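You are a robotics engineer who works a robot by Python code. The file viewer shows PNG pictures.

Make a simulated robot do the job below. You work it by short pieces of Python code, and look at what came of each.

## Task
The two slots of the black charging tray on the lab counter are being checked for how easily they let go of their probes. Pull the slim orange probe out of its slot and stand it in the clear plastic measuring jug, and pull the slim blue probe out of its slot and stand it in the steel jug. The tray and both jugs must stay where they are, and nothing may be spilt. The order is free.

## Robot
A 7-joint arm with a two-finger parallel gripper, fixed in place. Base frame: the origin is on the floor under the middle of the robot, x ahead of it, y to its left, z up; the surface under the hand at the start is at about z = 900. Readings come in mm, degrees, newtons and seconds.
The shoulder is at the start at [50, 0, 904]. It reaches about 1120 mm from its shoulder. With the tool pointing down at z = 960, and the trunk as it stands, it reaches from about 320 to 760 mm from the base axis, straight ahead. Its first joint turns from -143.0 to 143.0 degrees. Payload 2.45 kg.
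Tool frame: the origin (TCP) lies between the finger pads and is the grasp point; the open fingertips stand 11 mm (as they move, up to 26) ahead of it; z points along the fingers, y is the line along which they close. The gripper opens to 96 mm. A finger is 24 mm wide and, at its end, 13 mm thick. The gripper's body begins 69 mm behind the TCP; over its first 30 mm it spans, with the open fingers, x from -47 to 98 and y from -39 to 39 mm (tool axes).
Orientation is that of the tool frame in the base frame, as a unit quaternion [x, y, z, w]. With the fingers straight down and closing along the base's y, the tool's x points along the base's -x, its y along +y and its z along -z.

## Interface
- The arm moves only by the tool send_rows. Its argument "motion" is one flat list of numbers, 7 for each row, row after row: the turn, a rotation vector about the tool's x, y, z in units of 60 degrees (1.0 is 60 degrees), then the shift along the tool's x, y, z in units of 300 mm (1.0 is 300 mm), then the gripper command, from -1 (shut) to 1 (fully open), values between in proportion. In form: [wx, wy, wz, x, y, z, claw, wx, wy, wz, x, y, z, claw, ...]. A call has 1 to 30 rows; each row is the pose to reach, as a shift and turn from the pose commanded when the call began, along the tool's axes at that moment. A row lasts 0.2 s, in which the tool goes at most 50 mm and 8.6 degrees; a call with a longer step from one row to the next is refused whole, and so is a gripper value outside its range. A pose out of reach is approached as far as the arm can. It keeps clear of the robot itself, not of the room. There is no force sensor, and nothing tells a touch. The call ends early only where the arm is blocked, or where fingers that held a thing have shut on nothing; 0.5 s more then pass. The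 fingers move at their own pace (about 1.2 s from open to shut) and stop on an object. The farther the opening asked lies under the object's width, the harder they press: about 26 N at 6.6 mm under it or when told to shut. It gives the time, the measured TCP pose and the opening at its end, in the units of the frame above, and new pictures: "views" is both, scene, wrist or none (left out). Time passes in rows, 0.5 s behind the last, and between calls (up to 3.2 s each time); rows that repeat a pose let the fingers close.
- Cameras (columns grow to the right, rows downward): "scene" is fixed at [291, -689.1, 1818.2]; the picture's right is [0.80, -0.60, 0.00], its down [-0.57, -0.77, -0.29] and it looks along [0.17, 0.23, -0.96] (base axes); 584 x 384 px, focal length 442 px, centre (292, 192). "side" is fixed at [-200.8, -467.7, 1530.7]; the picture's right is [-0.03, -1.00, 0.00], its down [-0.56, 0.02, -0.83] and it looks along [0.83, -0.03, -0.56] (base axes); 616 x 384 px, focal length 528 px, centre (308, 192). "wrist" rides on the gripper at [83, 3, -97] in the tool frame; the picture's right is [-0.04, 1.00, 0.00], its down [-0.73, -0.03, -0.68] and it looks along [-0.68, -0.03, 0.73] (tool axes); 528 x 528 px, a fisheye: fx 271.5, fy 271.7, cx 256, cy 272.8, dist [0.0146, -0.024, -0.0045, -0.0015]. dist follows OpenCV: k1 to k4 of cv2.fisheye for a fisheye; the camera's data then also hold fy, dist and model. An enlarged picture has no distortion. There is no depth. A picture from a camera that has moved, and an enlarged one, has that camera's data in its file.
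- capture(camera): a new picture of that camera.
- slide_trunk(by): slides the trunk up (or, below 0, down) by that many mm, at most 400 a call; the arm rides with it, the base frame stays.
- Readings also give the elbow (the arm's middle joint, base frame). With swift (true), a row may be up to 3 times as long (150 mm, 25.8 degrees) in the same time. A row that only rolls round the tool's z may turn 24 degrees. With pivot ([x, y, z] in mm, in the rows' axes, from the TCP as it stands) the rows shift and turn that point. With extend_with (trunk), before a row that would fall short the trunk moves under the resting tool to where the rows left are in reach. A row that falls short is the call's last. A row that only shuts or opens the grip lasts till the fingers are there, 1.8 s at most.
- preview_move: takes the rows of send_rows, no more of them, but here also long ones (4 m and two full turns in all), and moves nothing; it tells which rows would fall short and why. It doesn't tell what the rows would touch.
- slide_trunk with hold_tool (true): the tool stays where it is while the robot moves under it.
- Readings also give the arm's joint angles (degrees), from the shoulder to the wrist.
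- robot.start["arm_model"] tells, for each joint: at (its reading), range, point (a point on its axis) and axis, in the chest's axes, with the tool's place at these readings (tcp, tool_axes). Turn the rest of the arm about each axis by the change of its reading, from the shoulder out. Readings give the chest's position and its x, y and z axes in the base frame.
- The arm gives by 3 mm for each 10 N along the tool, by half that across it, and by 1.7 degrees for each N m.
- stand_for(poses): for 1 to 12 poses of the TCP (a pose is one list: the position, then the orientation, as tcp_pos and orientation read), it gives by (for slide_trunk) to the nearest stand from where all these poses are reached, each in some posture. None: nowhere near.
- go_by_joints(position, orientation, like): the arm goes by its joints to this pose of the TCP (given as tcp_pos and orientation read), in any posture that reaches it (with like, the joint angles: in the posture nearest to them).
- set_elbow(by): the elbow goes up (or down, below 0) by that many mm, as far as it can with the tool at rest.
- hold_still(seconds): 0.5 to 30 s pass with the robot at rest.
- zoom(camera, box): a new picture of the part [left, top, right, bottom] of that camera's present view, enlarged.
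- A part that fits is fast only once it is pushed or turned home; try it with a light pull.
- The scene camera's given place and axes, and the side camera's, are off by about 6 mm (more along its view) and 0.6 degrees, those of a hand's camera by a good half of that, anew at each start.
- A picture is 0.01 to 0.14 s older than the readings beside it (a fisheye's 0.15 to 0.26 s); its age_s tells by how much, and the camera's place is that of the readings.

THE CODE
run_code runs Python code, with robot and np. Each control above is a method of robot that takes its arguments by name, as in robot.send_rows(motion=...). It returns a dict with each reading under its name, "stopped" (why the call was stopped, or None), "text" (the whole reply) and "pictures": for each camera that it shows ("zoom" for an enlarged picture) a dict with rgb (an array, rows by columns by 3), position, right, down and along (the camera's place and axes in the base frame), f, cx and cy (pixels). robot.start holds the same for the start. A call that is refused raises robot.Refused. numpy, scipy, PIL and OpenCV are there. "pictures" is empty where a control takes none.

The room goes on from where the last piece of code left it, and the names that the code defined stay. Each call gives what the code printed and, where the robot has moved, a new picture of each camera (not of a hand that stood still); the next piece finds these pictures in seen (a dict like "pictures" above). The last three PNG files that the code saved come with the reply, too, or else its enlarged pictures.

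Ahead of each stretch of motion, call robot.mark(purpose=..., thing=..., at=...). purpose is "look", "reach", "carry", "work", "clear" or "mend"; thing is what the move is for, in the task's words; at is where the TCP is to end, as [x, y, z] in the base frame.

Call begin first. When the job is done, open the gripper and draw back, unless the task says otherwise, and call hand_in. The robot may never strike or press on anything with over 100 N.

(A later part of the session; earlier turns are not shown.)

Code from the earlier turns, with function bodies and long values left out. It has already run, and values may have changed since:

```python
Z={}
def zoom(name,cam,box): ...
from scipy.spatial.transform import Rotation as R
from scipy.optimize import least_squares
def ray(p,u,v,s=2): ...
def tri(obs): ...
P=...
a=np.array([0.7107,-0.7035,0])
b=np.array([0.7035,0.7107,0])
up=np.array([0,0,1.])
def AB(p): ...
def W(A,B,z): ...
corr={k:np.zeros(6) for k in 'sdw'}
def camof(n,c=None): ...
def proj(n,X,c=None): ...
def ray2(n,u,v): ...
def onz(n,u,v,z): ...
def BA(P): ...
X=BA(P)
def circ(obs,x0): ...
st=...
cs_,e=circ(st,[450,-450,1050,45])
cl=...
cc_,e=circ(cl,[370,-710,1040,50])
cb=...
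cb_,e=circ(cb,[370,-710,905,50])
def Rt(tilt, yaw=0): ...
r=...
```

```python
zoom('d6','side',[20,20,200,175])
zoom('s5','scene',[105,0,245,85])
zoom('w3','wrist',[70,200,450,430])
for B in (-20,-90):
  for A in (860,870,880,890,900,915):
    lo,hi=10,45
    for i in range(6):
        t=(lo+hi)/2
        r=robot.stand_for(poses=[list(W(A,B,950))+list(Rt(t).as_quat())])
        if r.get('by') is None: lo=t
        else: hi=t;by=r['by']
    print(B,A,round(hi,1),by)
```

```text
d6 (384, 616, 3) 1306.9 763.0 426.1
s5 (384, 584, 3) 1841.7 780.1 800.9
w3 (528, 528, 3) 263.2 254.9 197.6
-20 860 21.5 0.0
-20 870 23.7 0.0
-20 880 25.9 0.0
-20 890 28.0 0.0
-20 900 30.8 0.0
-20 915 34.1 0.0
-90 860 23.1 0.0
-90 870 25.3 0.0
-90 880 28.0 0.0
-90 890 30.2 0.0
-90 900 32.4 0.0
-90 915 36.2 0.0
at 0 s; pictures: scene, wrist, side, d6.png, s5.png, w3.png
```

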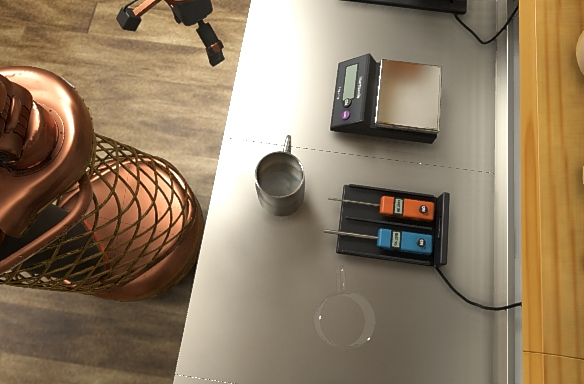

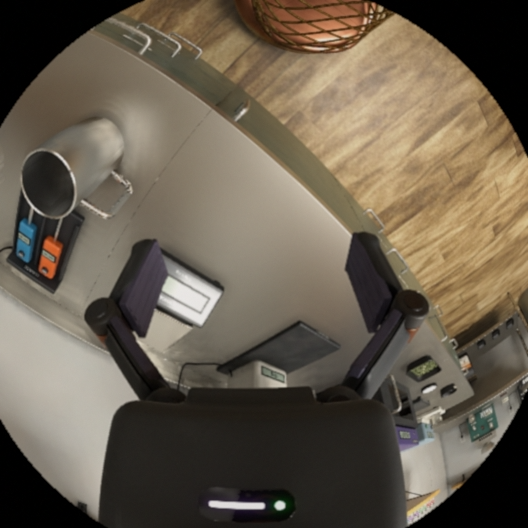

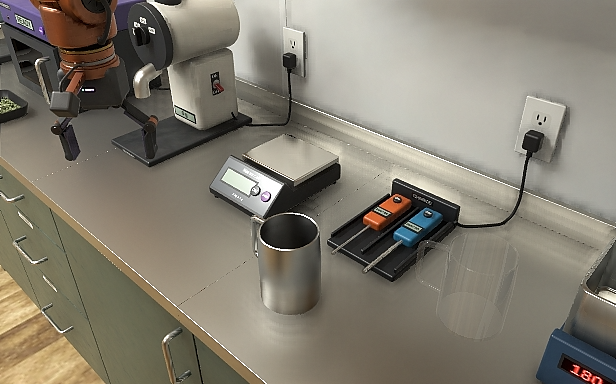

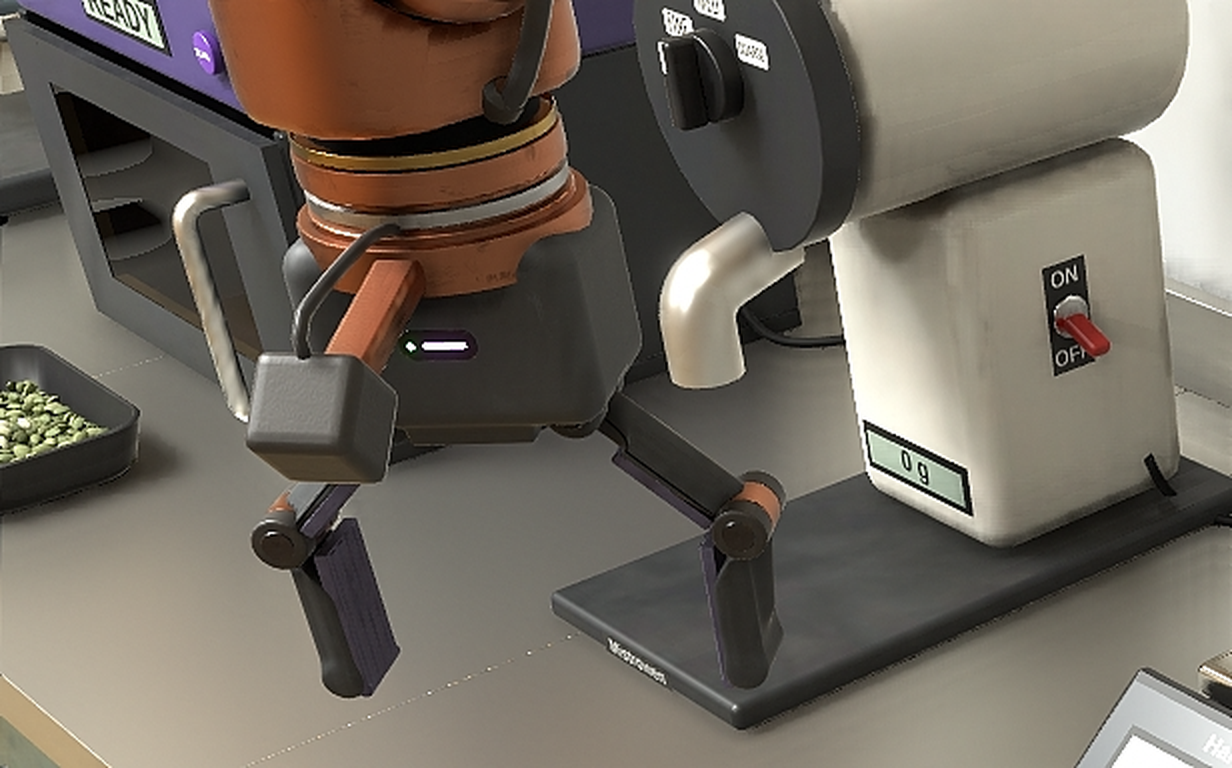

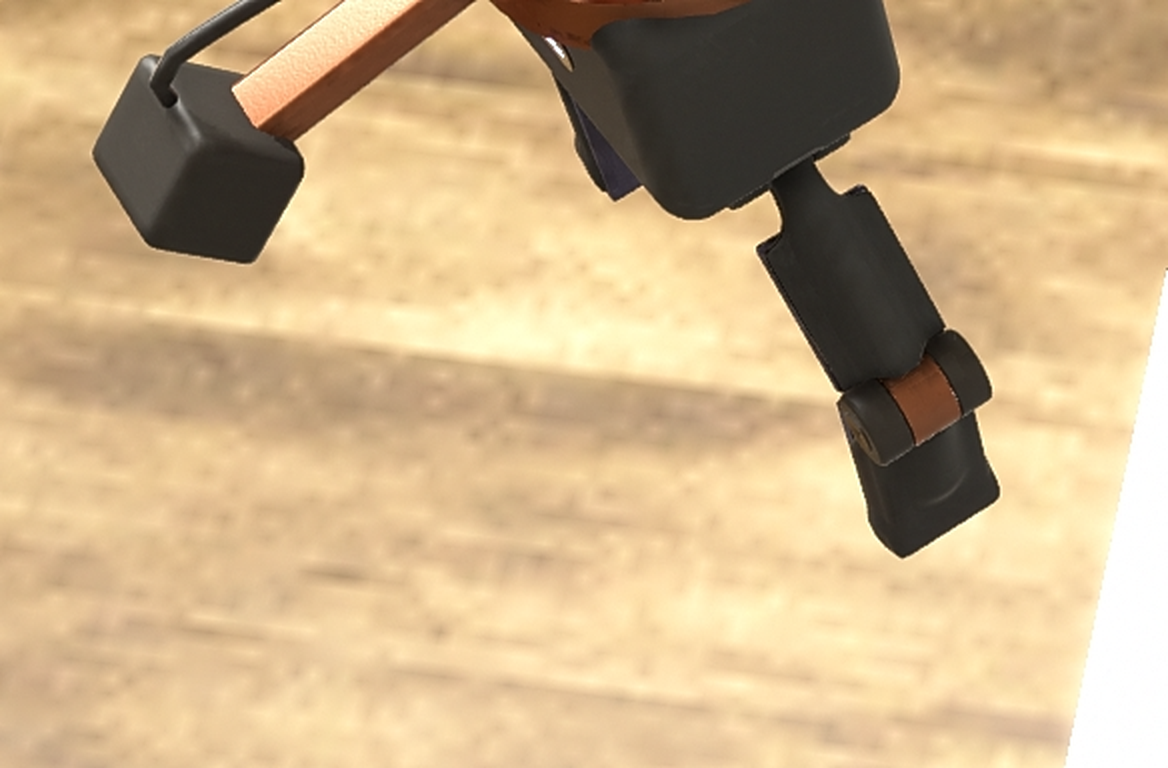

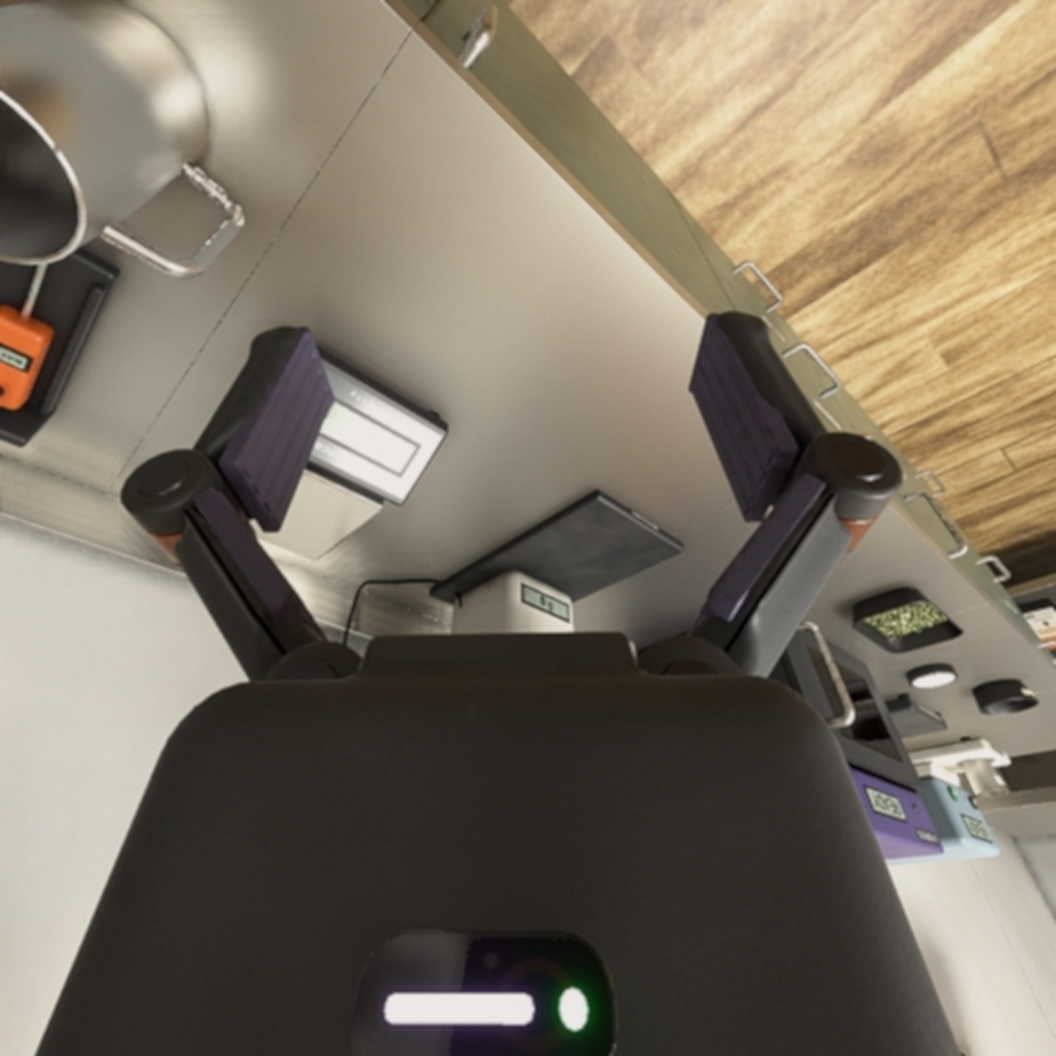

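```python
p0=np.array(robot.start['tcp_pos']);R0=R.from_quat(robot.start['orientation'])
P2=dict(P)
P2.update({'kn-':[('d6',738,535),('s5',860,440),('w3',160,477)],
'kn+':[('d6',277,545),('w3',855,460)],
'tip+n':[('d6',370,694),('w3',708,318)],
'tip+f':[('d6',399,651),('w3',690,388)],
'rear+f':[('d6',356,519),('w3',746,519)],
'led':[('d6',411,346),('w3',573,1012)]})
X=BA(P2)
for k,v in X.items():
    print(k,AB(v) if k in P else R0.inv().apply(v-p0))
def onplane(n,u,v,ax,val):
    o,d=ray2(n,u,v);o=R0.inv().apply(o-p0);d=R0.inv().apply(d);return o+d*(val-o[ax])/d[ax]
print('pad tips',[onplane('w3',u,v,1,y) for u,v,y in [(708,318,48.1),(690,388,48.1),(308,330,-48.1),(335,397,-48.1),(746,519,48.1),(279,530,-48.1)]])
print('cam cube',[onplane('s5',u,v,1,y) for u,v,y in [(250,263,-11),(303,168,-11),(190,152,-11),(148,243,-11),(94,153,17),(145,56,17)]])
print('palm',[onplane('s5',u,v,1,y) for u,v,y in [(690,218,-40),(897,98,-40),(735,208,-20),(850,140,-20)]])
print('palm w',[onplane('w3',u,v,2,-69) for u,v in [(372,637),(627,633)]])
print('orange body s2',[AB(onz('s2',u,v,z)) for u,v,z in [(219,170,921),(810,230,932),(620,113,933),(620,330,917),(320,70,933),(300,287,917)]])
print('blue body s2',[AB(onz('s2',u,v,z)) for u,v,z in [(190,528,921),(793,600,932),(620,475,933),(620,697,917),(300,430,933),(280,653,917)]])
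print('rails s2',[AB(onz('s2',u,v,z)) for u,v,z in [(600,28,923),(600,66,914),(600,388,923),(600,424,914),(300,718,923)]])
print('stem base',AB(tri([('s2',220,171),('d2',190,490),('w1',718,582)])[0]),AB(tri([('s2',191,528),('d2',524,658),('w1',458,458)])[0]))
for nm,(u0,v0,z0),(u1,v1) in [('rail h',(514,371,923.7),(514,417)),('tray h',(829,655,913),(829,706))]:
    q=onz('d5',u0,v0,z0)
    zs=np.arange(890,930,.1);e=[abs(proj('d5',[q[0],q[1],z])[1]-v1) for z in zs];print(nm,AB(q),zs[np.argmin(e)])
```

```text
cost 11.526028556980714 {'s': [-0.11, 0.12, -0.21, -0.12, 0.07, 0.17], 'd': [2.02, -1.57, 2.27, -0.16, -0.27, 0.18], 'w': [0.62, -0.49, -0.23, -0.1, -0.09, -0.01]}
oTL [867.6  -1.5 934. ]
oTR [890.1  -1.7 934.3]
oBR [889.7 -39.6 934.2]
oBL [867.6 -39.2 934.1]
bTL [867.3 -71.7 934.2]
bTR [889.6 -71.9 934.5]
bBR [ 889.3 -109.7  934.4]
bBL [ 867.  -109.6  934.5]
oON [928.7 -20.5 939.6]
bON [928.3 -90.5 939.7]
otip [733.4 -19.8 921.5]
btip [732.9 -90.1 922. ]
rail0 [774.9  16.5 922.3]
rail1 [774.9 -55.  923.4]
rail2 [ 773.8 -126.2  923.9]
kn- [ 11.9 -64.7 -37.3]
kn+ [  8.1  59.5 -34.7]
tip+n [ 6.9 46.8 12.6]
tip+f [-15.8  46.3  11.9]
rear+f [-19.3  49.4 -28.3]
led [ 26.3   2.8 -98.5]
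pad tips [array([ 4.3, 48.1, 16.3]), array([-19.9,  48.1,  16.4]), array([ 15.2, -48.1,   1.4]), array([ -6.6, -48.1,   2.6]), array([-16.6,  48.1, -30.1]), array([ -3.7, -48.1, -38.7])]
cam cube [array([ 90.9, -11. , -96.8]), array([  75.2,  -11. , -109.7]), array([  91.,  -11., -126.]), array([ 104.6,  -11. , -113.1]), array([ 102. ,   17. , -105.7]), array([  86.2,   17. , -118.7])]
palm [array([ 21.5, -40. , -84.5]), array([-22.9, -40. , -83.2]), array([  6.5, -20. , -54.7]), array([-19.6, -20. , -54.2])]
palm w [array([ 18.5, -18.9, -69. ]), array([ 18.4,  12.2, -69. ])]
orange body s2 [array([843.2, -19.7, 921. ]), array([952.8, -19.7, 932. ]), array([915.7,  -1.8, 933. ]), array([922.1, -39.8, 917. ]), array([858.7,  -1. , 933. ]), array([861. , -39.6, 917. ])]
blue body s2 [array([843.1, -89.9, 921. ]), array([952.6, -90.8, 932. ]), array([919.5, -71.8, 933. ]), array([ 925.8, -110.2,  917. ]), array([860. , -71.3, 933. ]), array([ 862.4, -110.5,  917. ])]
rails s2 [array([913.5,  18. , 923. ]), array([916.2,  13.3, 914. ]), array([917.4, -53.2, 923. ]), array([920.1, -57.9, 914. ]), array([ 865.8, -123.2,  923. ])]
stem base [842.9 -20.2 921.3] [843.3 -90.3 921.8]
rail h [774.5 -55.2 923.7] 913.6000000000054
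tray h [ 763.9 -128.1  913. ] 901.9000000000027
at 0 s; pictures: none, as the robot has not moved
```

```python
zoom('w4','wrist',[75,225,195,345])
zoom('w5','wrist',[325,220,445,340])
print('water', [(z,AB(onz('s3',590,345,z))) for z in (930,945,960,975)])
```

```text
w4 (528, 528, 3) 907.3 735.2 212.5
w5 (528, 528, 3) 882.2 -229.4 233.7
water [(930, array([625.5,  24.3, 930. ])), (945, array([626.6,  19.1, 945. ])), (960, array([627.7,  13.9, 960. ])), (975, array([628.8,   8.6, 975. ]))]
at 0 s; pictures: w4.png, w5.png
```

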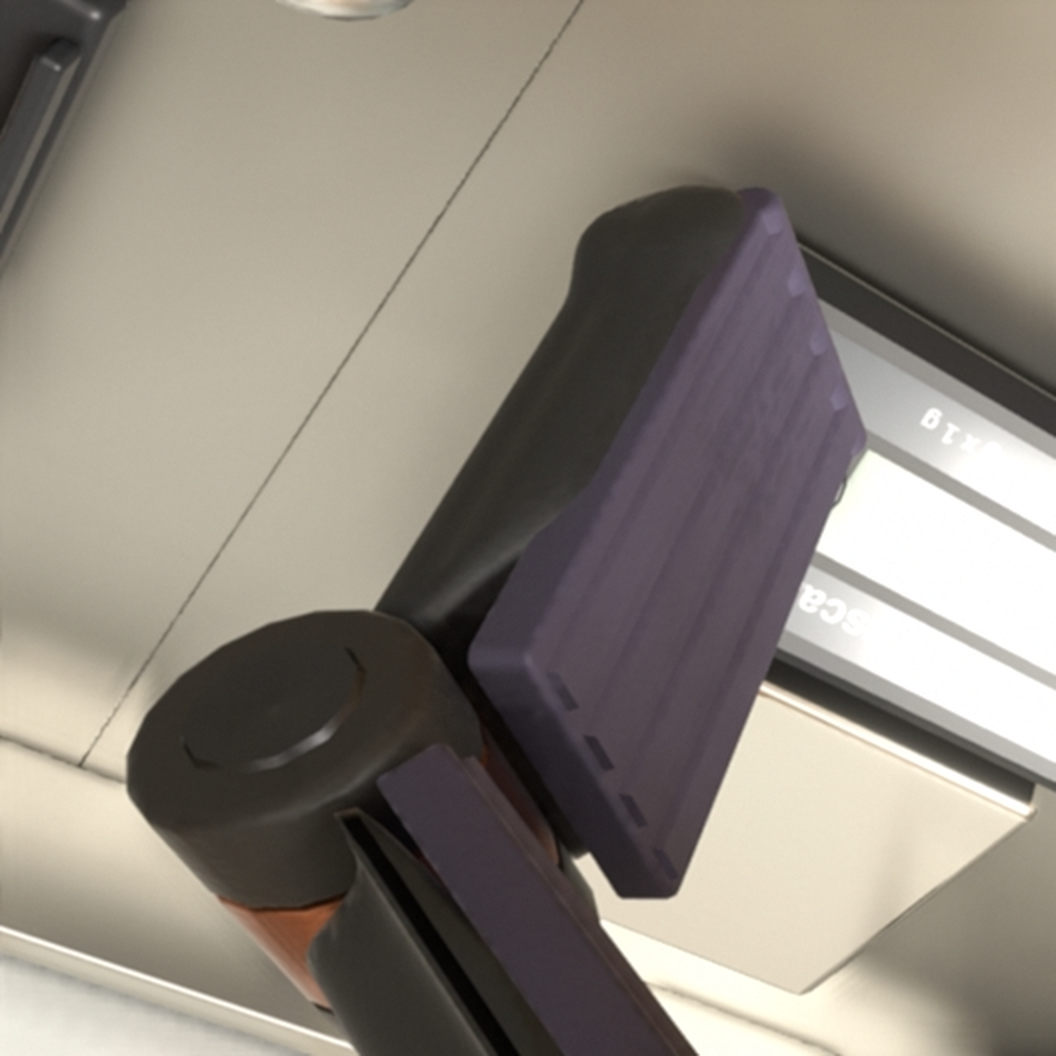

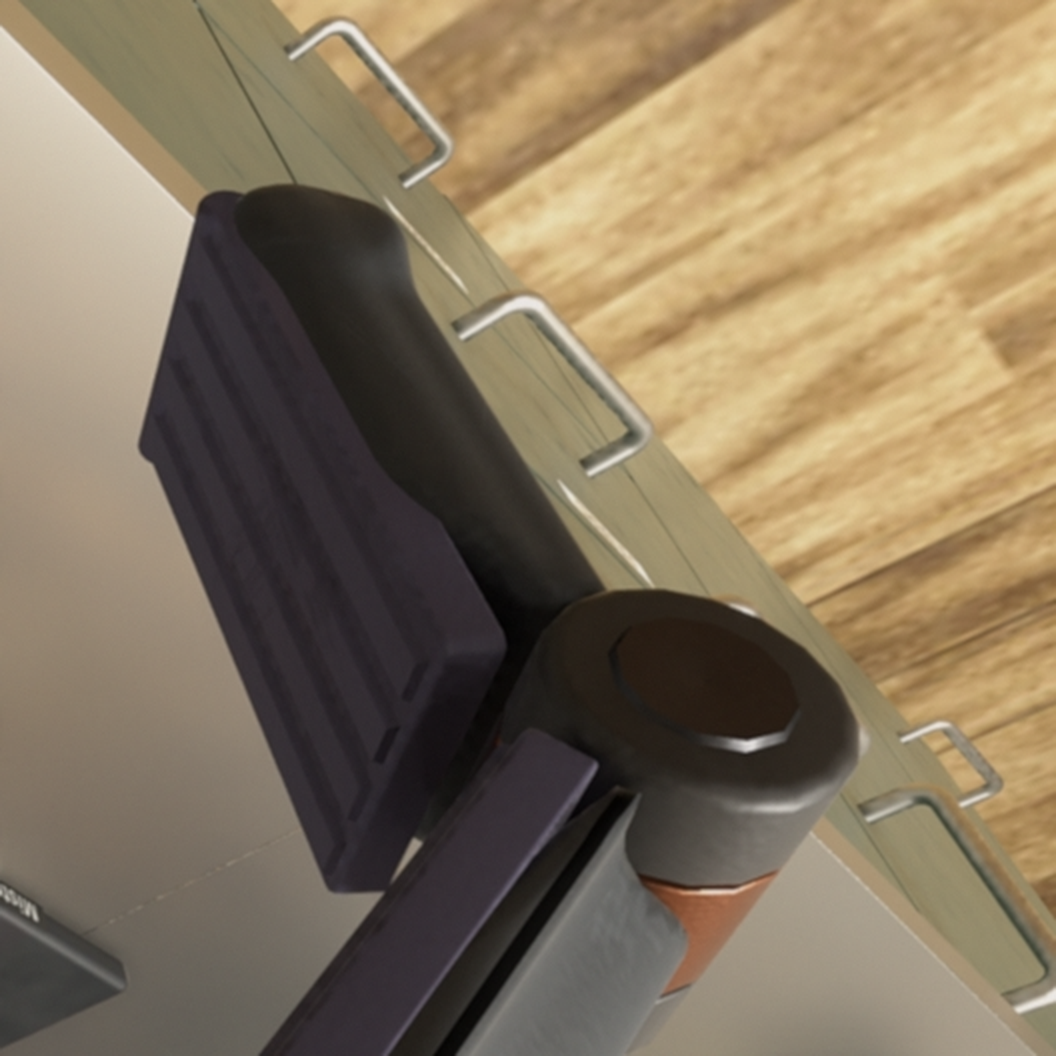

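```python
TP={n:(p0,R0) for n in Z}   # tool pose at each picture
# tool points: name -> (function of shape params, observations)
T={'tn-':(lambda g:[g[0],-48.1,g[1]],[('w4',777,195)]),
'tf-':(lambda g:[-g[0],-48.1,g[1]],[('w4',868,440)]),
'rn-':(lambda g:[g[2],-g[7],g[3]],[('w4',531,660)]),
'rf-':(lambda g:[-g[2],-g[7],g[3]],[('w4',679,893)]),
'tn+':(lambda g:[g[0],48.1,g[1]],[('w5',203,198),('d6',370,694)]),
'tf+':(lambda g:[-g[0],48.1,g[1]],[('w5',138,445),('d6',399,651)]),
'rn+':(lambda g:[g[2],g[7],g[3]],[('w5',440,652)]),
'rf+':(lambda g:[-g[2],g[7],g[3]],[('w5',333,888),('d6',356,519)]),
'k-':(lambda g:[g[4],-g[5],g[6]],[('w4',272,700),('d6',738,535),('s5',860,440)]),
'k+':(lambda g:[g[4],g[5],g[6]],[('w5',705,678),('d6',277,545)]),
}
g0=np.array([11.5,10.7,10,-33,12,62,-36,48.1]);gs=np.array([.5,.5,3,5,3,5,5,.5])
def tri2(obs):
    A=np.zeros((3,3));bb=np.zeros(3);rs=[]
    for n,u,v in obs:
        o,d=ray2(n,u,v);M=np.eye(3)-np.outer(d,d);A+=M;bb+=M@o;rs.append((o,M))
    x=np.linalg.solve(A,bb)
    return x,[round(float(np.linalg.norm(M@(x-o))),1) for o,M in rs]
def BA2(P,zfix={}):
    keys=list(P);X0=np.concatenate([tri(P[k])[0] for k in keys])
    def res(x):
        cs={k:x[6*i:6*i+6] for i,k in enumerate('sdw')};r=[];g=x[18:26]
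        for k,sg in zip('sdw',(1,1,.55)):
            r+=list(cs[k]/(np.array([3.5,3.5,6,.35,.35,.35])*sg))
        r+=list((g-g0)/gs)
        for k,(fn,obs) in T.items():
            for n,u,v in obs:
                Xw=TP[n][0]+TP[n][1].apply(fn(g)); r+=list((proj(n,Xw,cs[n[0]])-[u,v])/(4 if n[0]=='w' else 3))
        for i,k in enumerate(keys):
            X=x[26+3*i:29+3*i]
            for n,u,v in P[k]: r+=list((proj(n,X,cs[n[0]])-[u,v])/3)
            if k in zfix: r.append((X[2]-zfix[k][0])/zfix[k][1])
        return np.array(r)
    s=least_squares(res,np.concatenate([np.zeros(18),g0,X0]))
    for i,k in enumerate('sdw'): corr[k]=s.x[6*i:6*i+6]
    print('cost',s.cost,len(s.fun),{k:np.round(v,2).tolist() for k,v in corr.items()},s.x[18:26])
    return {k:s.x[26+3*i:29+3*i] for i,k in enumerate(keys)}
P['seam']=[('s3',111,65),('w2',1005,745)]
X=BA2(P)
for k,v in X.items(): print(k,AB(v))
cs_,e=circ(st,[450,-450,1050,45]);print('steel rim',cs_,e,AB(cs_[:3]))
cc_,e=circ(cl,[370,-710,1040,50]);print('clear rim',cc_,e,AB(cc_[:3]))
cb_,e=circ(cb,[370,-710,905,50]);print('clear floor',cb_,e,AB(cb_[:3]))
```

```text
cost 18.43798520229109 144 {'s': [-1.21, 0.09, 1.76, -0.01, -0.06, 0.18], 'd': [-0.09, -0.14, 1.91, -0.19, -0.36, 0.28], 'w': [3.94, -2.36, -0.03, 0.03, -0.04, -0.07]} [ 11.8  10.6  11.2 -31.7  12.8  61.  -35.4  49.3]
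oTL [864.    0.3 932.2]
oTR [886.6   0.1 932.4]
oBR [886.2 -37.8 932.3]
oBL [864.  -37.4 932.3]
bTL [863.8 -69.9 932.4]
bTR [886.  -70.1 932.6]
bBR [ 885.7 -107.9  932.5]
bBL [ 863.5 -107.8  932.7]
oON [925.2 -18.7 937.6]
bON [924.8 -88.7 937.8]
otip [729.8 -18.1 920. ]
btip [729.3 -88.4 920.4]
rail0 [771.3  18.2 920.8]
rail1 [771.3 -53.2 921.7]
rail2 [ 770.3 -124.4  922.1]
seam [480.1  98.2 899.8]
steel rim [ 436.  -453.1 1028.6   45.6] 0.9798530326231187 [ 628.6  -15.3 1028.6]
clear rim [ 373.2 -734.  1029.9   47.4] 1.0356762998951936 [ 781.6 -259.1 1029.9]
clear floor [ 373.5 -735.4  901.7   48.6] 0.648589932865292 [ 782.8 -260.   901.7]
at 0 s; pictures: none, as the robot has not moved
```

```python
from scipy.interpolate import CubicSpline, PchipInterpolator
from scipy.spatial.transform import Slerp
cmd={'p':p0.copy(),'R':R0,'g':96.}
def claw(w): return float(np.clip(w/48.-1,-1,1))
def rows_of(poses,ref=None):
    rp,rR=(cmd['p'],cmd['R']) if ref is None else ref;m=[]
    for p,Rr,g in poses:
        m+=list((rR.inv()*Rr).as_rotvec()/np.radians(60))+list(rR.inv().apply(p-rp)/300)+[claw(g)]
    return [float(x) for x in m]
def pose(q): return (W(q[0],q[1],q[2]),Rt(q[3],q[4]),q[5])
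def path(wps,v=38,w=7,ramp=2.5):
    # waypoints (A,B,z,tilt,yaw,grip): smooth, no overshoot, eased ends
    wps=np.array(wps,float);d=np.diff(wps,axis=0)
    cost=lambda d:np.maximum(np.linalg.norm(d[:,:3],axis=1)/v,np.linalg.norm(d[:,3:5],axis=1)/w)+1e-9
    t=np.r_[0,np.cumsum(cost(d))];sp=PchipInterpolator(t,wps)
    tt=np.linspace(0,t[-1],1500);Q=sp(tt);s=np.r_[0,np.cumsum(cost(np.diff(Q,axis=0)))]
    n=int(np.ceil(s[-1]+ramp));k=np.arange(n)+.5
    vel=np.minimum(1,np.minimum(k,n-k)/ramp);u=np.cumsum(vel)/vel.sum()*s[-1]
    return sp(np.interp(u,s,tt))
def show(r):
    Rr=R.from_quat(r['orientation']);z=Rr.apply([0,0,1.])
    print('t',r['clock'],'stopped',r['stopped'],'AB',AB(np.array(r['tcp_pos'])),'cmd',AB(cmd['p']),'rot err',np.degrees((cmd['R'].inv()*Rr).as_rotvec()),'grip',r['grip_width'],'J',r['joint angles'],'elbow',AB(np.array(r['elbow'])),'chest',r['chest position'])
def go(Q,views=None):
    global last
    poses=[pose(q) for q in Q];assert len(poses)<=30
    r=robot.send_rows(motion=rows_of(poses),**({'views':views} if views else {}))
    cmd.update(p=poses[-1][0],R=poses[-1][1],g=poses[-1][2],q=np.array(Q[-1],float));last=r;show(r)
    if r['stopped']: print(r['text'])
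    return r
def prev(Q): print(robot.preview_move(motion=rows_of([pose(q) for q in Q]))['text'])
q0=np.r_[AB(p0),0,44.71,96]
print(q0,np.degrees((Rt(0,44.71).inv()*R0).as_rotvec()))
prev([[700,50,1130,18,15,70],[865,-19,1010,31,0,56],[888,-19,947,31,0,56],[870,-19,1000,31,0,56],[820,-150,1150,60,-12,56],[795,-264,1215,90,-21.5,56],[795,-264,1058,93,-21.5,56],[740,-242,1100,88,-21.5,56],[780,-140,1130,55,-10,56],[865,-89,1010,32,0,56],[888,-89,947,32,0,56],[870,-89,1000,32,0,56],[760,-50,1170,60,-3,56],[640,-16,1215,90,-5,56],[640,-16,1058,94,-5,56],[580,-11,1080,90,-5,56]])
AM=robot.start['arm_model']
def FK(J):
    Rr=R.identity();t=np.zeros(3);pts=[]
    for j,a0,pt,ax in zip(J,AM['at'],AM['point'],AM['axis']):
        pt=np.array(pt);pts.append(Rr.apply(pt)+t)
        Ri=R.from_rotvec(np.array(ax)*np.radians(j-a0));t=Rr.apply(pt-Ri.apply(pt))+t;Rr=Rr*Ri
    c=np.array(robot.start['chest position'])
    return Rr.apply(AM['tcp'])+t+c,Rr*R.from_matrix(np.array(AM['tool_axes']).T),np.array(pts)+c
def IK(q,J0):
    p,Rr,_=pose(q);lo,hi=np.array(AM['range']).T
    def res(J):
        pp,RR,_=FK(J);return np.r_[pp-p,300*(Rr.inv()*RR).as_rotvec(),0.02*(J-J0)*np.array([1,3,2,4,1,3,1])]
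    s=least_squares(res,np.clip(J0,lo+.01,hi-.01),bounds=(lo,hi));return s.x,np.linalg.norm(s.fun[:6])
J=np.array(AM['at'])
for q in [[700,50,1130,18,15,70],[865,-19,1010,31,0,56],[888,-19,947,31,0,56],[870,-19,1000,31,0,56],[820,-150,1150,60,-12,56],[795,-264,1215,90,-21.5,56],[795,-264,1058,93,-21.5,56],[740,-242,1100,88,-21.5,56],[780,-140,1130,55,-10,56],[865,-89,1010,32,0,56],[888,-89,947,32,0,56],[870,-89,1000,32,0,56],[760,-50,1170,60,-3,56],[640,-16,1215,90,-5,56],[640,-16,1058,94,-5,56],[580,-11,1080,90,-5,56]]:
    J,e=IK(q,J);pts=FK(J)[2];print(q,J,round(e,1),'elbow',AB(pts[3]),'wrist',AB(pts[5]))
```

```text
[ 466.4  163.1 1173.4    0.    44.7   96. ] [ 0.  -0.1  0. ]
would fall short: row 15, 16 (row 15: joint 4 at its end (1 is at the shoulder); short by 107.0 mm and 3.0 degrees; the last pose is in reach with the trunk moved by -200.0 mm; with extend_with the robot looks for a place from which the rows are in reach)
[700, 50, 1130, 18, 15, 70] [ 48.6  14.7  -1.3   4.5   7.1  33.5 -14.5] 0.0 elbow [ 394.9   29.2 1315.1] wrist [ 636.8   33.1 1331.2]
[865, -19, 1010, 31, 0, 56] [51.6 22.8 -1.1 -1.8  3.1 27.1 -4. ] 64.3 elbow [ 440.6    2.6 1156.2] wrist [ 681.9  -12.8 1174.3]
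[888, -19, 947, 31, 0, 56] [51.5 24.6 -1.1 -1.8  2.8 24.9 -4.1] 82.8 elbow [ 441.8    3.8 1118.9] wrist [ 683.7  -11.2 1114. ]
[870, -19, 1000, 31, 0, 56] [51.6 23.1 -1.1 -1.8  3.  26.7 -4. ] 68.1 elbow [ 441.1    2.8 1150.1] wrist [ 682.6  -12.4 1164.3]
[820, -150, 1150, 60, -12, 56] [54.1 23.2  3.5 -7.5  2.2 26.9 -4.5] 0.0 elbow [ 431.8  -51.5 1148.9] wrist [ 640.8 -111.9 1255.8]
[795, -264, 1215, 90, -21.5, 56] [ 59.1  26.4   5.7 -11.7   4.9  19.2  -4.8] 0.0 elbow [ 413.6 -101.9 1082.4] wrist [ 598.1 -186.4 1215. ]
[795, -264, 1058, 93, -21.5, 56] [ 60.2  31.9   5.2 -11.9   6.8  13.   -4.1] 0.0 elbow [384.9 -97.8 973.9] wrist [ 598.4 -186.5 1046.9]
[740, -242, 1100, 88, -21.5, 56] [ 44.2  32.8  17.3 -17.   14.1  20.9  -2.1] 0.0 elbow [364.  -87.9 963.3] wrist [ 543.3 -164.5 1107.4]
[780, -140, 1130, 55, -10, 56] [ 43.   24.9  11.4 -11.5   5.   32.  -10.2] 0.0 elbow [ 427.3  -36.3 1109.1] wrist [ 609.3 -109.9 1251.4]
[865, -89, 1010, 32, 0, 56] [57.  22.9 -0.7 -1.7  6.  26.7 -9.4] 69.1 elbow [ 435.4  -38.1 1154.4] wrist [ 674.6  -73.8 1171.3]
[888, -89, 947, 32, 0, 56] [56.8 24.7 -0.8 -1.7  5.6 24.5 -9.5] 87.7 elbow [ 436.7  -35.7 1117.4] wrist [ 676.6  -70.2 1111.6]
[870, -89, 1000, 32, 0, 56] [57.  23.2 -0.7 -1.7  5.9 26.3 -9.4] 72.8 elbow [ 435.9  -37.6 1148.2] wrist [ 675.3  -73.1 1161.4]
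[760, -50, 1170, 60, -3, 56] [ 54.6  26.6   0.  -17.    6.3  36.1  -1.5] 0.0 elbow [ 435.3  -26.7 1079.6] wrist [ 577.   -40.4 1275.8]
[640, -16, 1215, 90, -5, 56] [ -5.4  24.9  36.  -17.   12.9  26.9 -18. ] 77.0 elbow [ 361.6   89.  1070.1] wrist [ 500.3    9.3 1252.2]
[640, -16, 1058, 94, -5, 56] [  1.6  37.   36.  -17.   26.3  18.    6. ] 88.7 elbow [308.1  -4.8 942.4] wrist [ 514.9   -8.3 1069. ]
[580, -11, 1080, 90, -5, 56] [-13.1  37.   36.  -17.   -3.2  20.4  21.5] 144.5 elbow [309.4  65.8 942.4] wrist [ 508.    65.6 1081.4]
at 0 s; pictures: scene, wrist, side
```

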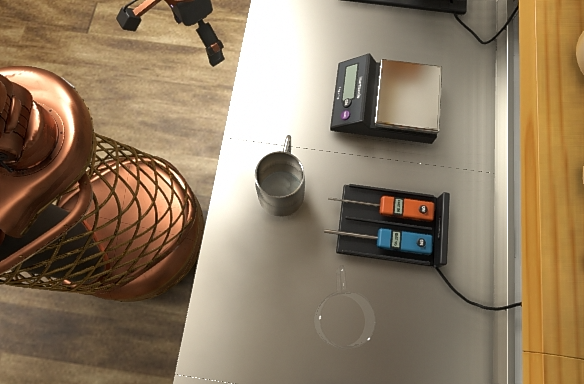

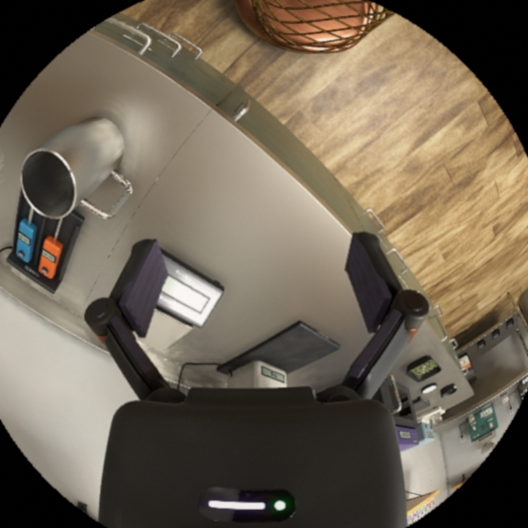

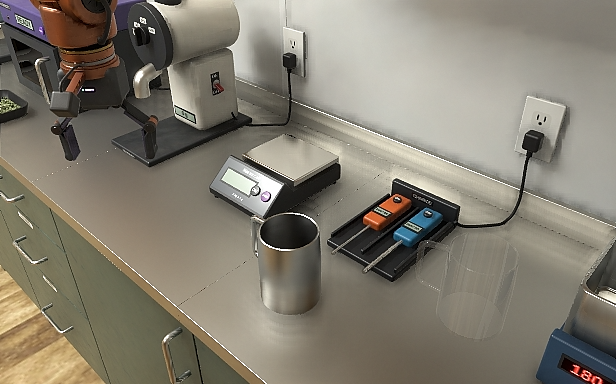

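```python
def rot(ax,d):
    c,s=np.cos(np.radians(d)),np.sin(np.radians(d))
    return {'x':np.array([[1,0,0],[0,c,-s],[0,s,c]]),'y':np.array([[c,0,s],[0,1,0],[-s,0,c]]),'z':np.array([[c,-s,0],[s,c,0],[0,0,1]])}[ax]
def FK(J,dz=0):
    d=69.7;p=np.array([50,0,988.9+dz]);M=rot('z',-J[0]);pts=[p]
    for ax,ang,L in [('y',J[1],d)]*3+[('x',J[2],d)]*2+[('y',J[3],d)]*4+[('z',J[4],61.8)]+[('y',J[5],d)]*2+[('y',J[5],60),('z',J[6],151.6)]:
        M=M@rot(ax,ang);p=p+M[:,2]*L;pts.append(p)
    return p,R.from_matrix(M),np.array(pts)
pp,RR,pts=FK(AM['at']);print(pp,RR.as_quat().round(4).tolist());print(pts-[0,0,988.9])
def IK(q,J0,dz=0):
    p,Rr,_=pose(q);lo,hi=np.array(AM['range']).T
    def res(J):
        pp,RR,_=FK(J,dz);return np.r_[pp-p,300*(Rr.inv()*RR).as_rotvec(),0.02*(J-J0)]
    s=least_squares(res,np.clip(J0,lo+.01,hi-.01),bounds=(lo,hi));return s.x,np.linalg.norm(s.fun[:6])
def sim(wps,J,dz=0,n=6):
    wps=np.array(wps,float)
    for i in range(1,len(wps)):
        for f in np.linspace(0,1,n+1)[1:]:
            J,e=IK(wps[i-1]*(1-f)+wps[i]*f,J,dz)
        pts=FK(J,dz)[2];print(wps[i][:5],J,round(e,1),'elbow',AB(pts[8]),'wrist',AB(pts[12]))
    return J
seq=[q0,[700,50,1130,18,15,70],[865,-19,1010,31,0,56],[888,-19,947,31,0,56],[870,-19,1000,31,0,56],[820,-150,1150,60,-12,56],[795,-264,1215,90,-21.5,56],[795,-264,1058,93,-21.5,56],[740,-242,1100,88,-21.5,56],[780,-140,1130,55,-10,56],[865,-89,1010,32,0,56],[888,-89,947,32,0,56],[870,-89,1000,32,0,56],[760,-50,1170,60,-3,56],[640,-16,1215,90,-5,56],[640,-16,1058,94,-5,56],[580,-11,1080,90,-5,56]]
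sim(seq,np.array(AM['at']))
```

```text
[ 446.4 -213.  1172.9] [0.0003, 1.0, -0.0001, -0.0001]
[[  50.     0.     0. ]
 [  54.2   -3.3   69.5]
 [  62.6   -9.9  138.4]
 [  75.1  -19.7  206.2]
 [  92.3  -23.4  273.7]
 [ 114.1  -20.8  339.8]
 [ 151.   -30.9  398.1]
 [ 199.4  -52.9  443.1]
 [ 255.   -84.6  470.7]
 [ 312.6 -123.2  478.3]
 [ 363.6 -157.4  485. ]
 [ 415.7 -192.3  454.6]
 [ 446.5 -212.9  395.6]
 [ 446.5 -212.9  335.6]
 [ 446.4 -213.   184. ]]
[ 700.   50. 1130.   18.   15.] [ 49.6  12.9  -2.5  10.7   8.9  27.  -16.2] 0.0 elbow [ 392.    30.5 1384.5] wrist [ 636.8   33.1 1331.2]
[ 865.  -19. 1010.   31.    0.] [51.6 22.3 -1.5  4.3  3.5 21.7 -4.3] 0.0 elbow [ 503.1   -4.5 1238.2] wrist [ 756.   -19.  1191.4]
[888. -19. 947.  31.   0.] [51.5 25.3 -1.6  2.4  2.9 21.2 -4. ] 0.0 elbow [ 526.5   -5.6 1180.6] wrist [ 779.   -19.  1128.4]
[ 870.  -19. 1000.   31.    0.] [51.6 22.9 -1.5  3.8  3.3 21.8 -4.2] 0.0 elbow [ 508.1   -4.8 1228. ] wrist [ 761.   -19.  1181.4]
[ 820. -150. 1150.   60.  -12.] [56.9 12.8  1.4 16.9  2.1  4.7 -4.8] 0.0 elbow [ 392.5  -54.9 1346.2] wrist [ 640.8 -111.9 1255.8]
[ 795.  -264.  1215.    90.   -21.5] [ 61.4  11.9   4.9  21.7  -1.8 -11.   -6.4] 0.0 elbow [ 367.  -108.7 1324.9] wrist [ 598.1 -186.4 1215. ]
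[ 795.  -264.  1058.    93.   -21.5] [ 61.9  16.5   5.5  24.3  -5.1 -20.   -4.3] 0.0 elbow [ 412.8 -128.3 1218.9] wrist [ 598.4 -186.6 1046.9]
[ 740.  -242.  1100.    88.   -21.5] [ 63.2  11.7   5.2  28.   -3.3 -18.4  -6.7] 0.0 elbow [ 358.6 -113.4 1285. ] wrist [ 543.2 -164.5 1107.4]
[ 780. -140. 1130.   55.  -10.] [54.3 11.   4.3 19.1 -2.3  5.1 -6.3] 0.0 elbow [ 366.6  -61.2 1359.6] wrist [ 609.3 -109.9 1251.4]
[ 865.  -89. 1010.   32.    0.] [ 48.6  23.    4.3   3.1   4.   22.4 -13.3] 0.0 elbow [ 503.   -43.6 1227.9] wrist [ 752.9  -89.  1189.4]
[888. -89. 947.  32.   0.] [ 48.7  26.3   4.1   0.8   5.5  22.1 -13.3] 0.0 elbow [ 526.   -44.  1167.3] wrist [ 775.9  -89.  1126.4]
[ 870.  -89. 1000.   32.    0.] [ 48.6  23.7   4.3   2.5   4.3  22.5 -13.3] 0.0 elbow [ 508.   -43.6 1217.1] wrist [ 757.9  -89.  1179.4]
[ 760.  -50. 1170.   60.   -3.] [ 49.2   8.1   3.9  22.    3.5   2.6 -12. ] 0.0 elbow [ 331.   -21.8 1387.2] wrist [ 577.   -40.4 1275.8]
[ 640.  -16. 1215.   90.   -5.] [ 49.2   1.4   6.6  35.2  -0.6 -18.3 -12.8] 0.0 elbow [ 228.9  -18.1 1381.8] wrist [ 429.2    2.4 1215. ]
[ 640.  -16. 1058.   94.   -5.] [ 49.    9.4  -1.1  37.    1.9 -29.8   1.8] 24.4 elbow [ 345.2   17.6 1268.8] wrist [ 453.4    0.9 1048.4]
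[ 580.  -11. 1080.   90.   -5.] [ 49.1   5.   -0.4  37.    0.9 -22.5   0.4] 70.9 elbow [ 288.7   17.5 1331.7] wrist [ 432.     3.1 1119.2]
at 0 s; pictures: none, as the robot has not moved
```

```python
def handpts(w=40):
    P_=[]
    for z in np.arange(-75,25,2.):
        for y in (w/2,w/2+7,w/2+14): P_.append([12.8,y,z])
    f=np.array(P_)
    P_=[[x,y,-69] for x in (0,10,20) for y in (0,8,16)]+[[x,y,z] for x,z in [(10,-73),(20,-73),(27,-74),(30,-78),(30,-90),(30,-100),(47,-105)] for y in (0,15,30,42)]
    c=[[x,0,z] for x,z in [(93,-90),(75,-105),(106,-108)]]
    return f,np.array(P_),np.array(c)
def jugdist(Xs):
    r=np.hypot(Xs[:,0],Xs[:,1]);z=Xs[:,2]
    zs=np.linspace(900,1029,130);rs=np.interp(zs,[900,990,1029],[50.5,50.5,47.5])
    return (np.hypot(r[:,None]-rs,z[:,None]-zs).min())-1.5
def M2(t): t=np.radians(t);return np.array([[-np.cos(t),0,np.sin(t)],[0,1,0],[-np.sin(t),0,-np.cos(t)]])
for Ag,t in [(875,27),(880,28),(885,29),(890,30),(895,31.5),(900,33),(880,30),(885,31),(890,32),(895,33)]:
    tip=M2(t).T@np.array([730.5-Ag,0,921.5-947.5]);o=[]
    for lean in (22,25,28):
        M=M2(t+90-lean);tcp=np.array([-42,0,905])-M@tip
        o.append((lean,tcp[[0,2]].round(0).tolist(),[round(jugdist(Q@M.T+tcp),1) for Q in handpts()]))
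    print(Ag,t,tip,o)
Jb=np.array([56.8,23.7,-1,2.5,5,22.5,-9.3])
for h in (20,30,40):
    print(h);sim([[870,-89,1000,32,0,56],[760,-70,1160,62,-5,56],[637,-10,1210,90,h,56],[637,-10,1058,94,h,56],[637-50*np.cos(np.radians(h)),-10-50*np.sin(np.radians(h)),1100,90,h,56]],Jb)
```

```text
875 27 [140.6   0.  -42.4] [(22, [-12.0, 1049.0], [np.float64(2.6), np.float64(29.4), np.float64(41.5)]), (25, [-4.0, 1047.0], [np.float64(2.3), np.float64(23.3), np.float64(39.2)]), (28, [3.0, 1045.0], [np.float64(2.2), np.float64(17.2), np.float64(36.7)])]
880 28 [144.2   0.  -47.2] [(22, [-10.0, 1053.0], [np.float64(6.5), np.float64(27.3), np.float64(37.9)]), (25, [-2.0, 1051.0], [np.float64(6.1), np.float64(21.1), np.float64(35.4)]), (28, [5.0, 1049.0], [np.float64(5.9), np.float64(14.7), np.float64(32.8)])]
885 29 [147.7   0.  -52.2] [(22, [-8.0, 1058.0], [np.float64(10.2), np.float64(25.3), np.float64(34.2)]), (25, [-0.0, 1056.0], [np.float64(9.7), np.float64(18.8), np.float64(31.6)]), (28, [8.0, 1054.0], [np.float64(9.4), np.float64(12.5), np.float64(28.8)])]
890 30 [151.1   0.  -57.2] [(22, [-6.0, 1063.0], [np.float64(13.9), np.float64(23.3), np.float64(30.5)]), (25, [2.0, 1061.0], [np.float64(13.2), np.float64(17.0), np.float64(27.7)]), (28, [10.0, 1058.0], [np.float64(12.9), np.float64(11.2), np.float64(24.8)])]
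895 31.5 [153.8   0.  -63.8] [(22, [-4.0, 1067.0], [np.float64(17.0), np.float64(21.4), np.float64(25.9)]), (25, [4.0, 1065.0], [np.float64(16.2), np.float64(15.5), np.float64(22.9)]), (28, [12.0, 1062.0], [np.float64(15.7), np.float64(10.7), np.float64(19.9)])]
900 33 [156.3   0.  -70.5] [(22, [-3.0, 1072.0], [np.float64(20.0), np.float64(20.0), np.float64(21.2)]), (25, [6.0, 1070.0], [np.float64(19.0), np.float64(14.8), np.float64(18.1)]), (28, [15.0, 1067.0], [np.float64(18.4), np.float64(8.8), np.float64(14.9)])]
880 30 [142.5   0.  -52.2] [(22, [-10.0, 1053.0], [np.float64(5.2), np.float64(26.2), np.float64(34.3)]), (25, [-2.0, 1051.0], [np.float64(4.6), np.float64(20.0), np.float64(31.9)]), (28, [5.0, 1049.0], [np.float64(4.2), np.float64(13.8), np.float64(29.5)])]
885 31 [145.8   0.  -57.3] [(22, [-8.0, 1058.0], [np.float64(8.9), np.float64(24.1), np.float64(30.6)]), (25, [-0.0, 1056.0], [np.float64(8.1), np.float64(17.7), np.float64(28.1)]), (28, [8.0, 1054.0], [np.float64(7.7), np.float64(11.3), np.float64(25.4)])]
890 32 [149.    0.  -62.5] [(22, [-6.0, 1063.0], [np.float64(12.4), np.float64(21.9), np.float64(26.8)]), (25, [2.0, 1061.0], [np.float64(11.5), np.float64(15.5), np.float64(24.2)]), (28, [10.0, 1058.0], [np.float64(11.0), np.float64(9.4), np.float64(21.4)])]
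895 33 [152.1   0.  -67.8] [(22, [-4.0, 1067.0], [np.float64(15.8), np.float64(20.1), np.float64(23.1)]), (25, [4.0, 1065.0], [np.float64(14.9), np.float64(14.1), np.float64(20.2)]), (28, [12.0, 1062.0], [np.float64(14.2), np.float64(8.9), np.float64(17.3)])]
20
[ 760.  -70. 1160.   62.   -5.] [ 50.7   8.2   4.   22.8   9.6   0.7 -18.1] 0.0 elbow [ 332.5  -30.2 1379.9] wrist [ 573.9  -53.7 1259.3]
[ 637.  -10. 1210.   90.   20.] [ 56.3   3.   36.   31.8 -63.7  -6.3 -16.4] 0.0 elbow [ 198.5 -189.2 1272.6] wrist [ 438.2  -82.3 1210. ]
[ 637.  -10. 1058.   94.   20.] [ 65.7  11.9  31.7  34.9 -74.9 -16.5 -22.9] 0.0 elbow [ 252.9 -215.3 1173.8] wrist [ 438.6  -82.2 1043.2]
[ 590.   -27.1 1100.    90.    20. ] [ 76.6   7.7  21.9  37.  -68.8 -17.4 -12.1] 0.1 elbow [ 210.8 -202.  1260.6] wrist [ 391.3  -99.5 1100. ]
30
[ 760.  -70. 1160.   62.   -5.] [ 50.7   8.2   4.   22.8   9.6   0.7 -18.1] 0.0 elbow [ 332.5  -30.2 1379.9] wrist [ 573.9  -53.7 1259.3]
[ 637.  -10. 1210.   90.   30.] [ 61.8   4.9  23.8  29.9 -93.7 -12.9  29. ] 0.0 elbow [ 220.5 -178.8 1321.8] wrist [ 453.8 -115.8 1210. ]
[ 637.  -10. 1058.   94.   30.] [ 64.7  12.1  29.8  31.9 -94.3 -16.6   0.5] 0.0 elbow [ 262.6 -224.4 1187. ] wrist [ 454.2 -115.5 1043.2]
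[ 593.7  -35.  1100.    90.    30. ] [ 74.7   8.8  26.9  33.6 -97.6 -14.7   9.5] 0.0 elbow [ 206.1 -231.4 1241.8] wrist [ 410.5 -140.8 1100. ]
40
[ 760.  -70. 1160.   62.   -5.] [ 50.7   8.2   4.   22.8   9.6   0.7 -18.1] 0.0 elbow [ 332.5  -30.2 1379.9] wrist [ 573.9  -53.7 1259.3]
[ 637.  -10. 1210.   90.   40.] [  49.8    4.8   36.    25.    38.1   12.9 -118.3] 0.0 elbow [ 223.7 -209.6 1270.6] wrist [ 474.9 -146.  1210. ]
[ 637.  -10. 1058.   94.   40.] [  57.1   12.2   36.    27.6   56.5   16.8 -153.8] 0.0 elbow [ 262.7 -231.7 1171.8] wrist [ 475.3 -145.7 1043.2]
[ 598.7  -42.1 1100.    90.    40. ] [  68.3    9.6   30.9   29.2   54.6   16.3 -145.3] 0.0 elbow [ 216.9 -246.4 1228.3] wrist [ 436.6 -178.2 1100. ]
at 0 s; pictures: none, as the robot has not moved
```

```python
Q=path([q0,[700,52,1138,18,15,72],[868,-19,1000,31,0,56]],v=40,w=7);print(len(Q))
robot.mark(purpose='reach',thing='slim orange probe',at=W(890,-19,947).tolist())
r=go(Q)
```

```text
15
t 3.5 stopped None AB [ 868.8  -18.7 1000. ] cmd [ 868.  -19. 1000.] rot err [0.2 0.1 0. ] grip 56.0 J [49.1, 22.7, 0.0, 4.0, 2.2, 21.7, -4.8] elbow [ 504.9   -3.1 1229. ] chest [-0.5, 0.7, 988.5]
at 4 s; pictures: scene, wrist, side
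```

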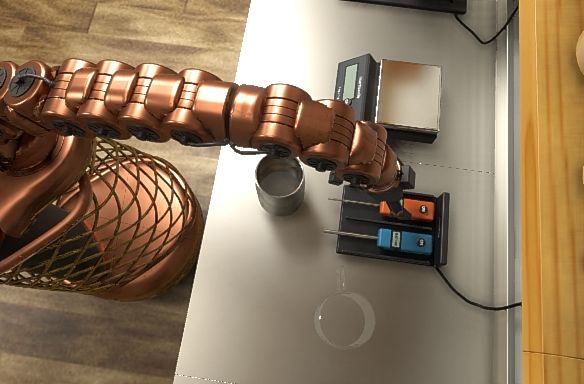

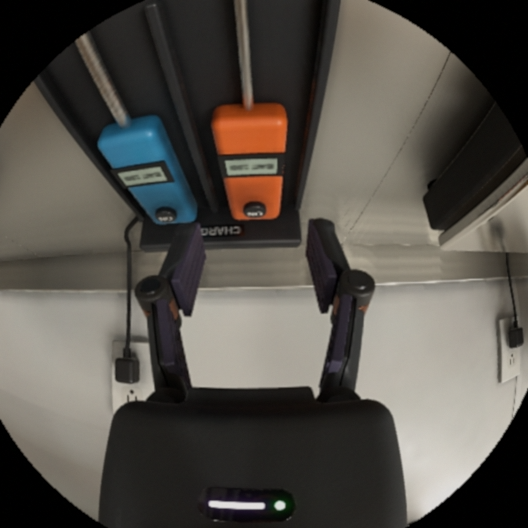

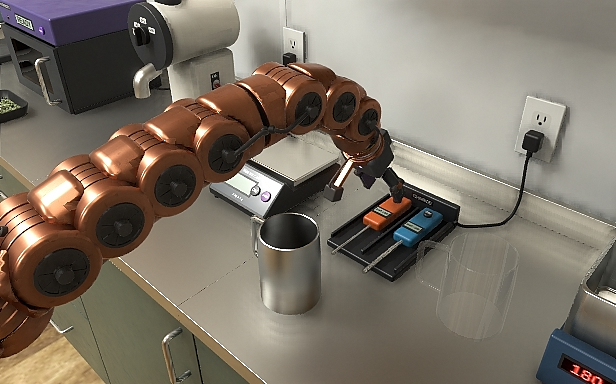

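```python
_zoom=zoom
def zoom(name,cam,box):
    z=_zoom(name,cam,box);TP[name]=(np.array(last['tcp_pos']),R.from_quat(last['orientation']));return z
zoom('w6','wrist',[100,70,320,290])
zoom('w7','wrist',[130,150,380,400])
zoom('d7','side',[340,150,450,245])
```

```text
w6 (528, 528, 3) 445.6 387.9 496.1
w7 (528, 528, 3) 489.5 266.3 258.3
d7 (384, 616, 3) 2132.3 -43.7 169.8
at 4 s; pictures: w6.png, w7.png, d7.png
```

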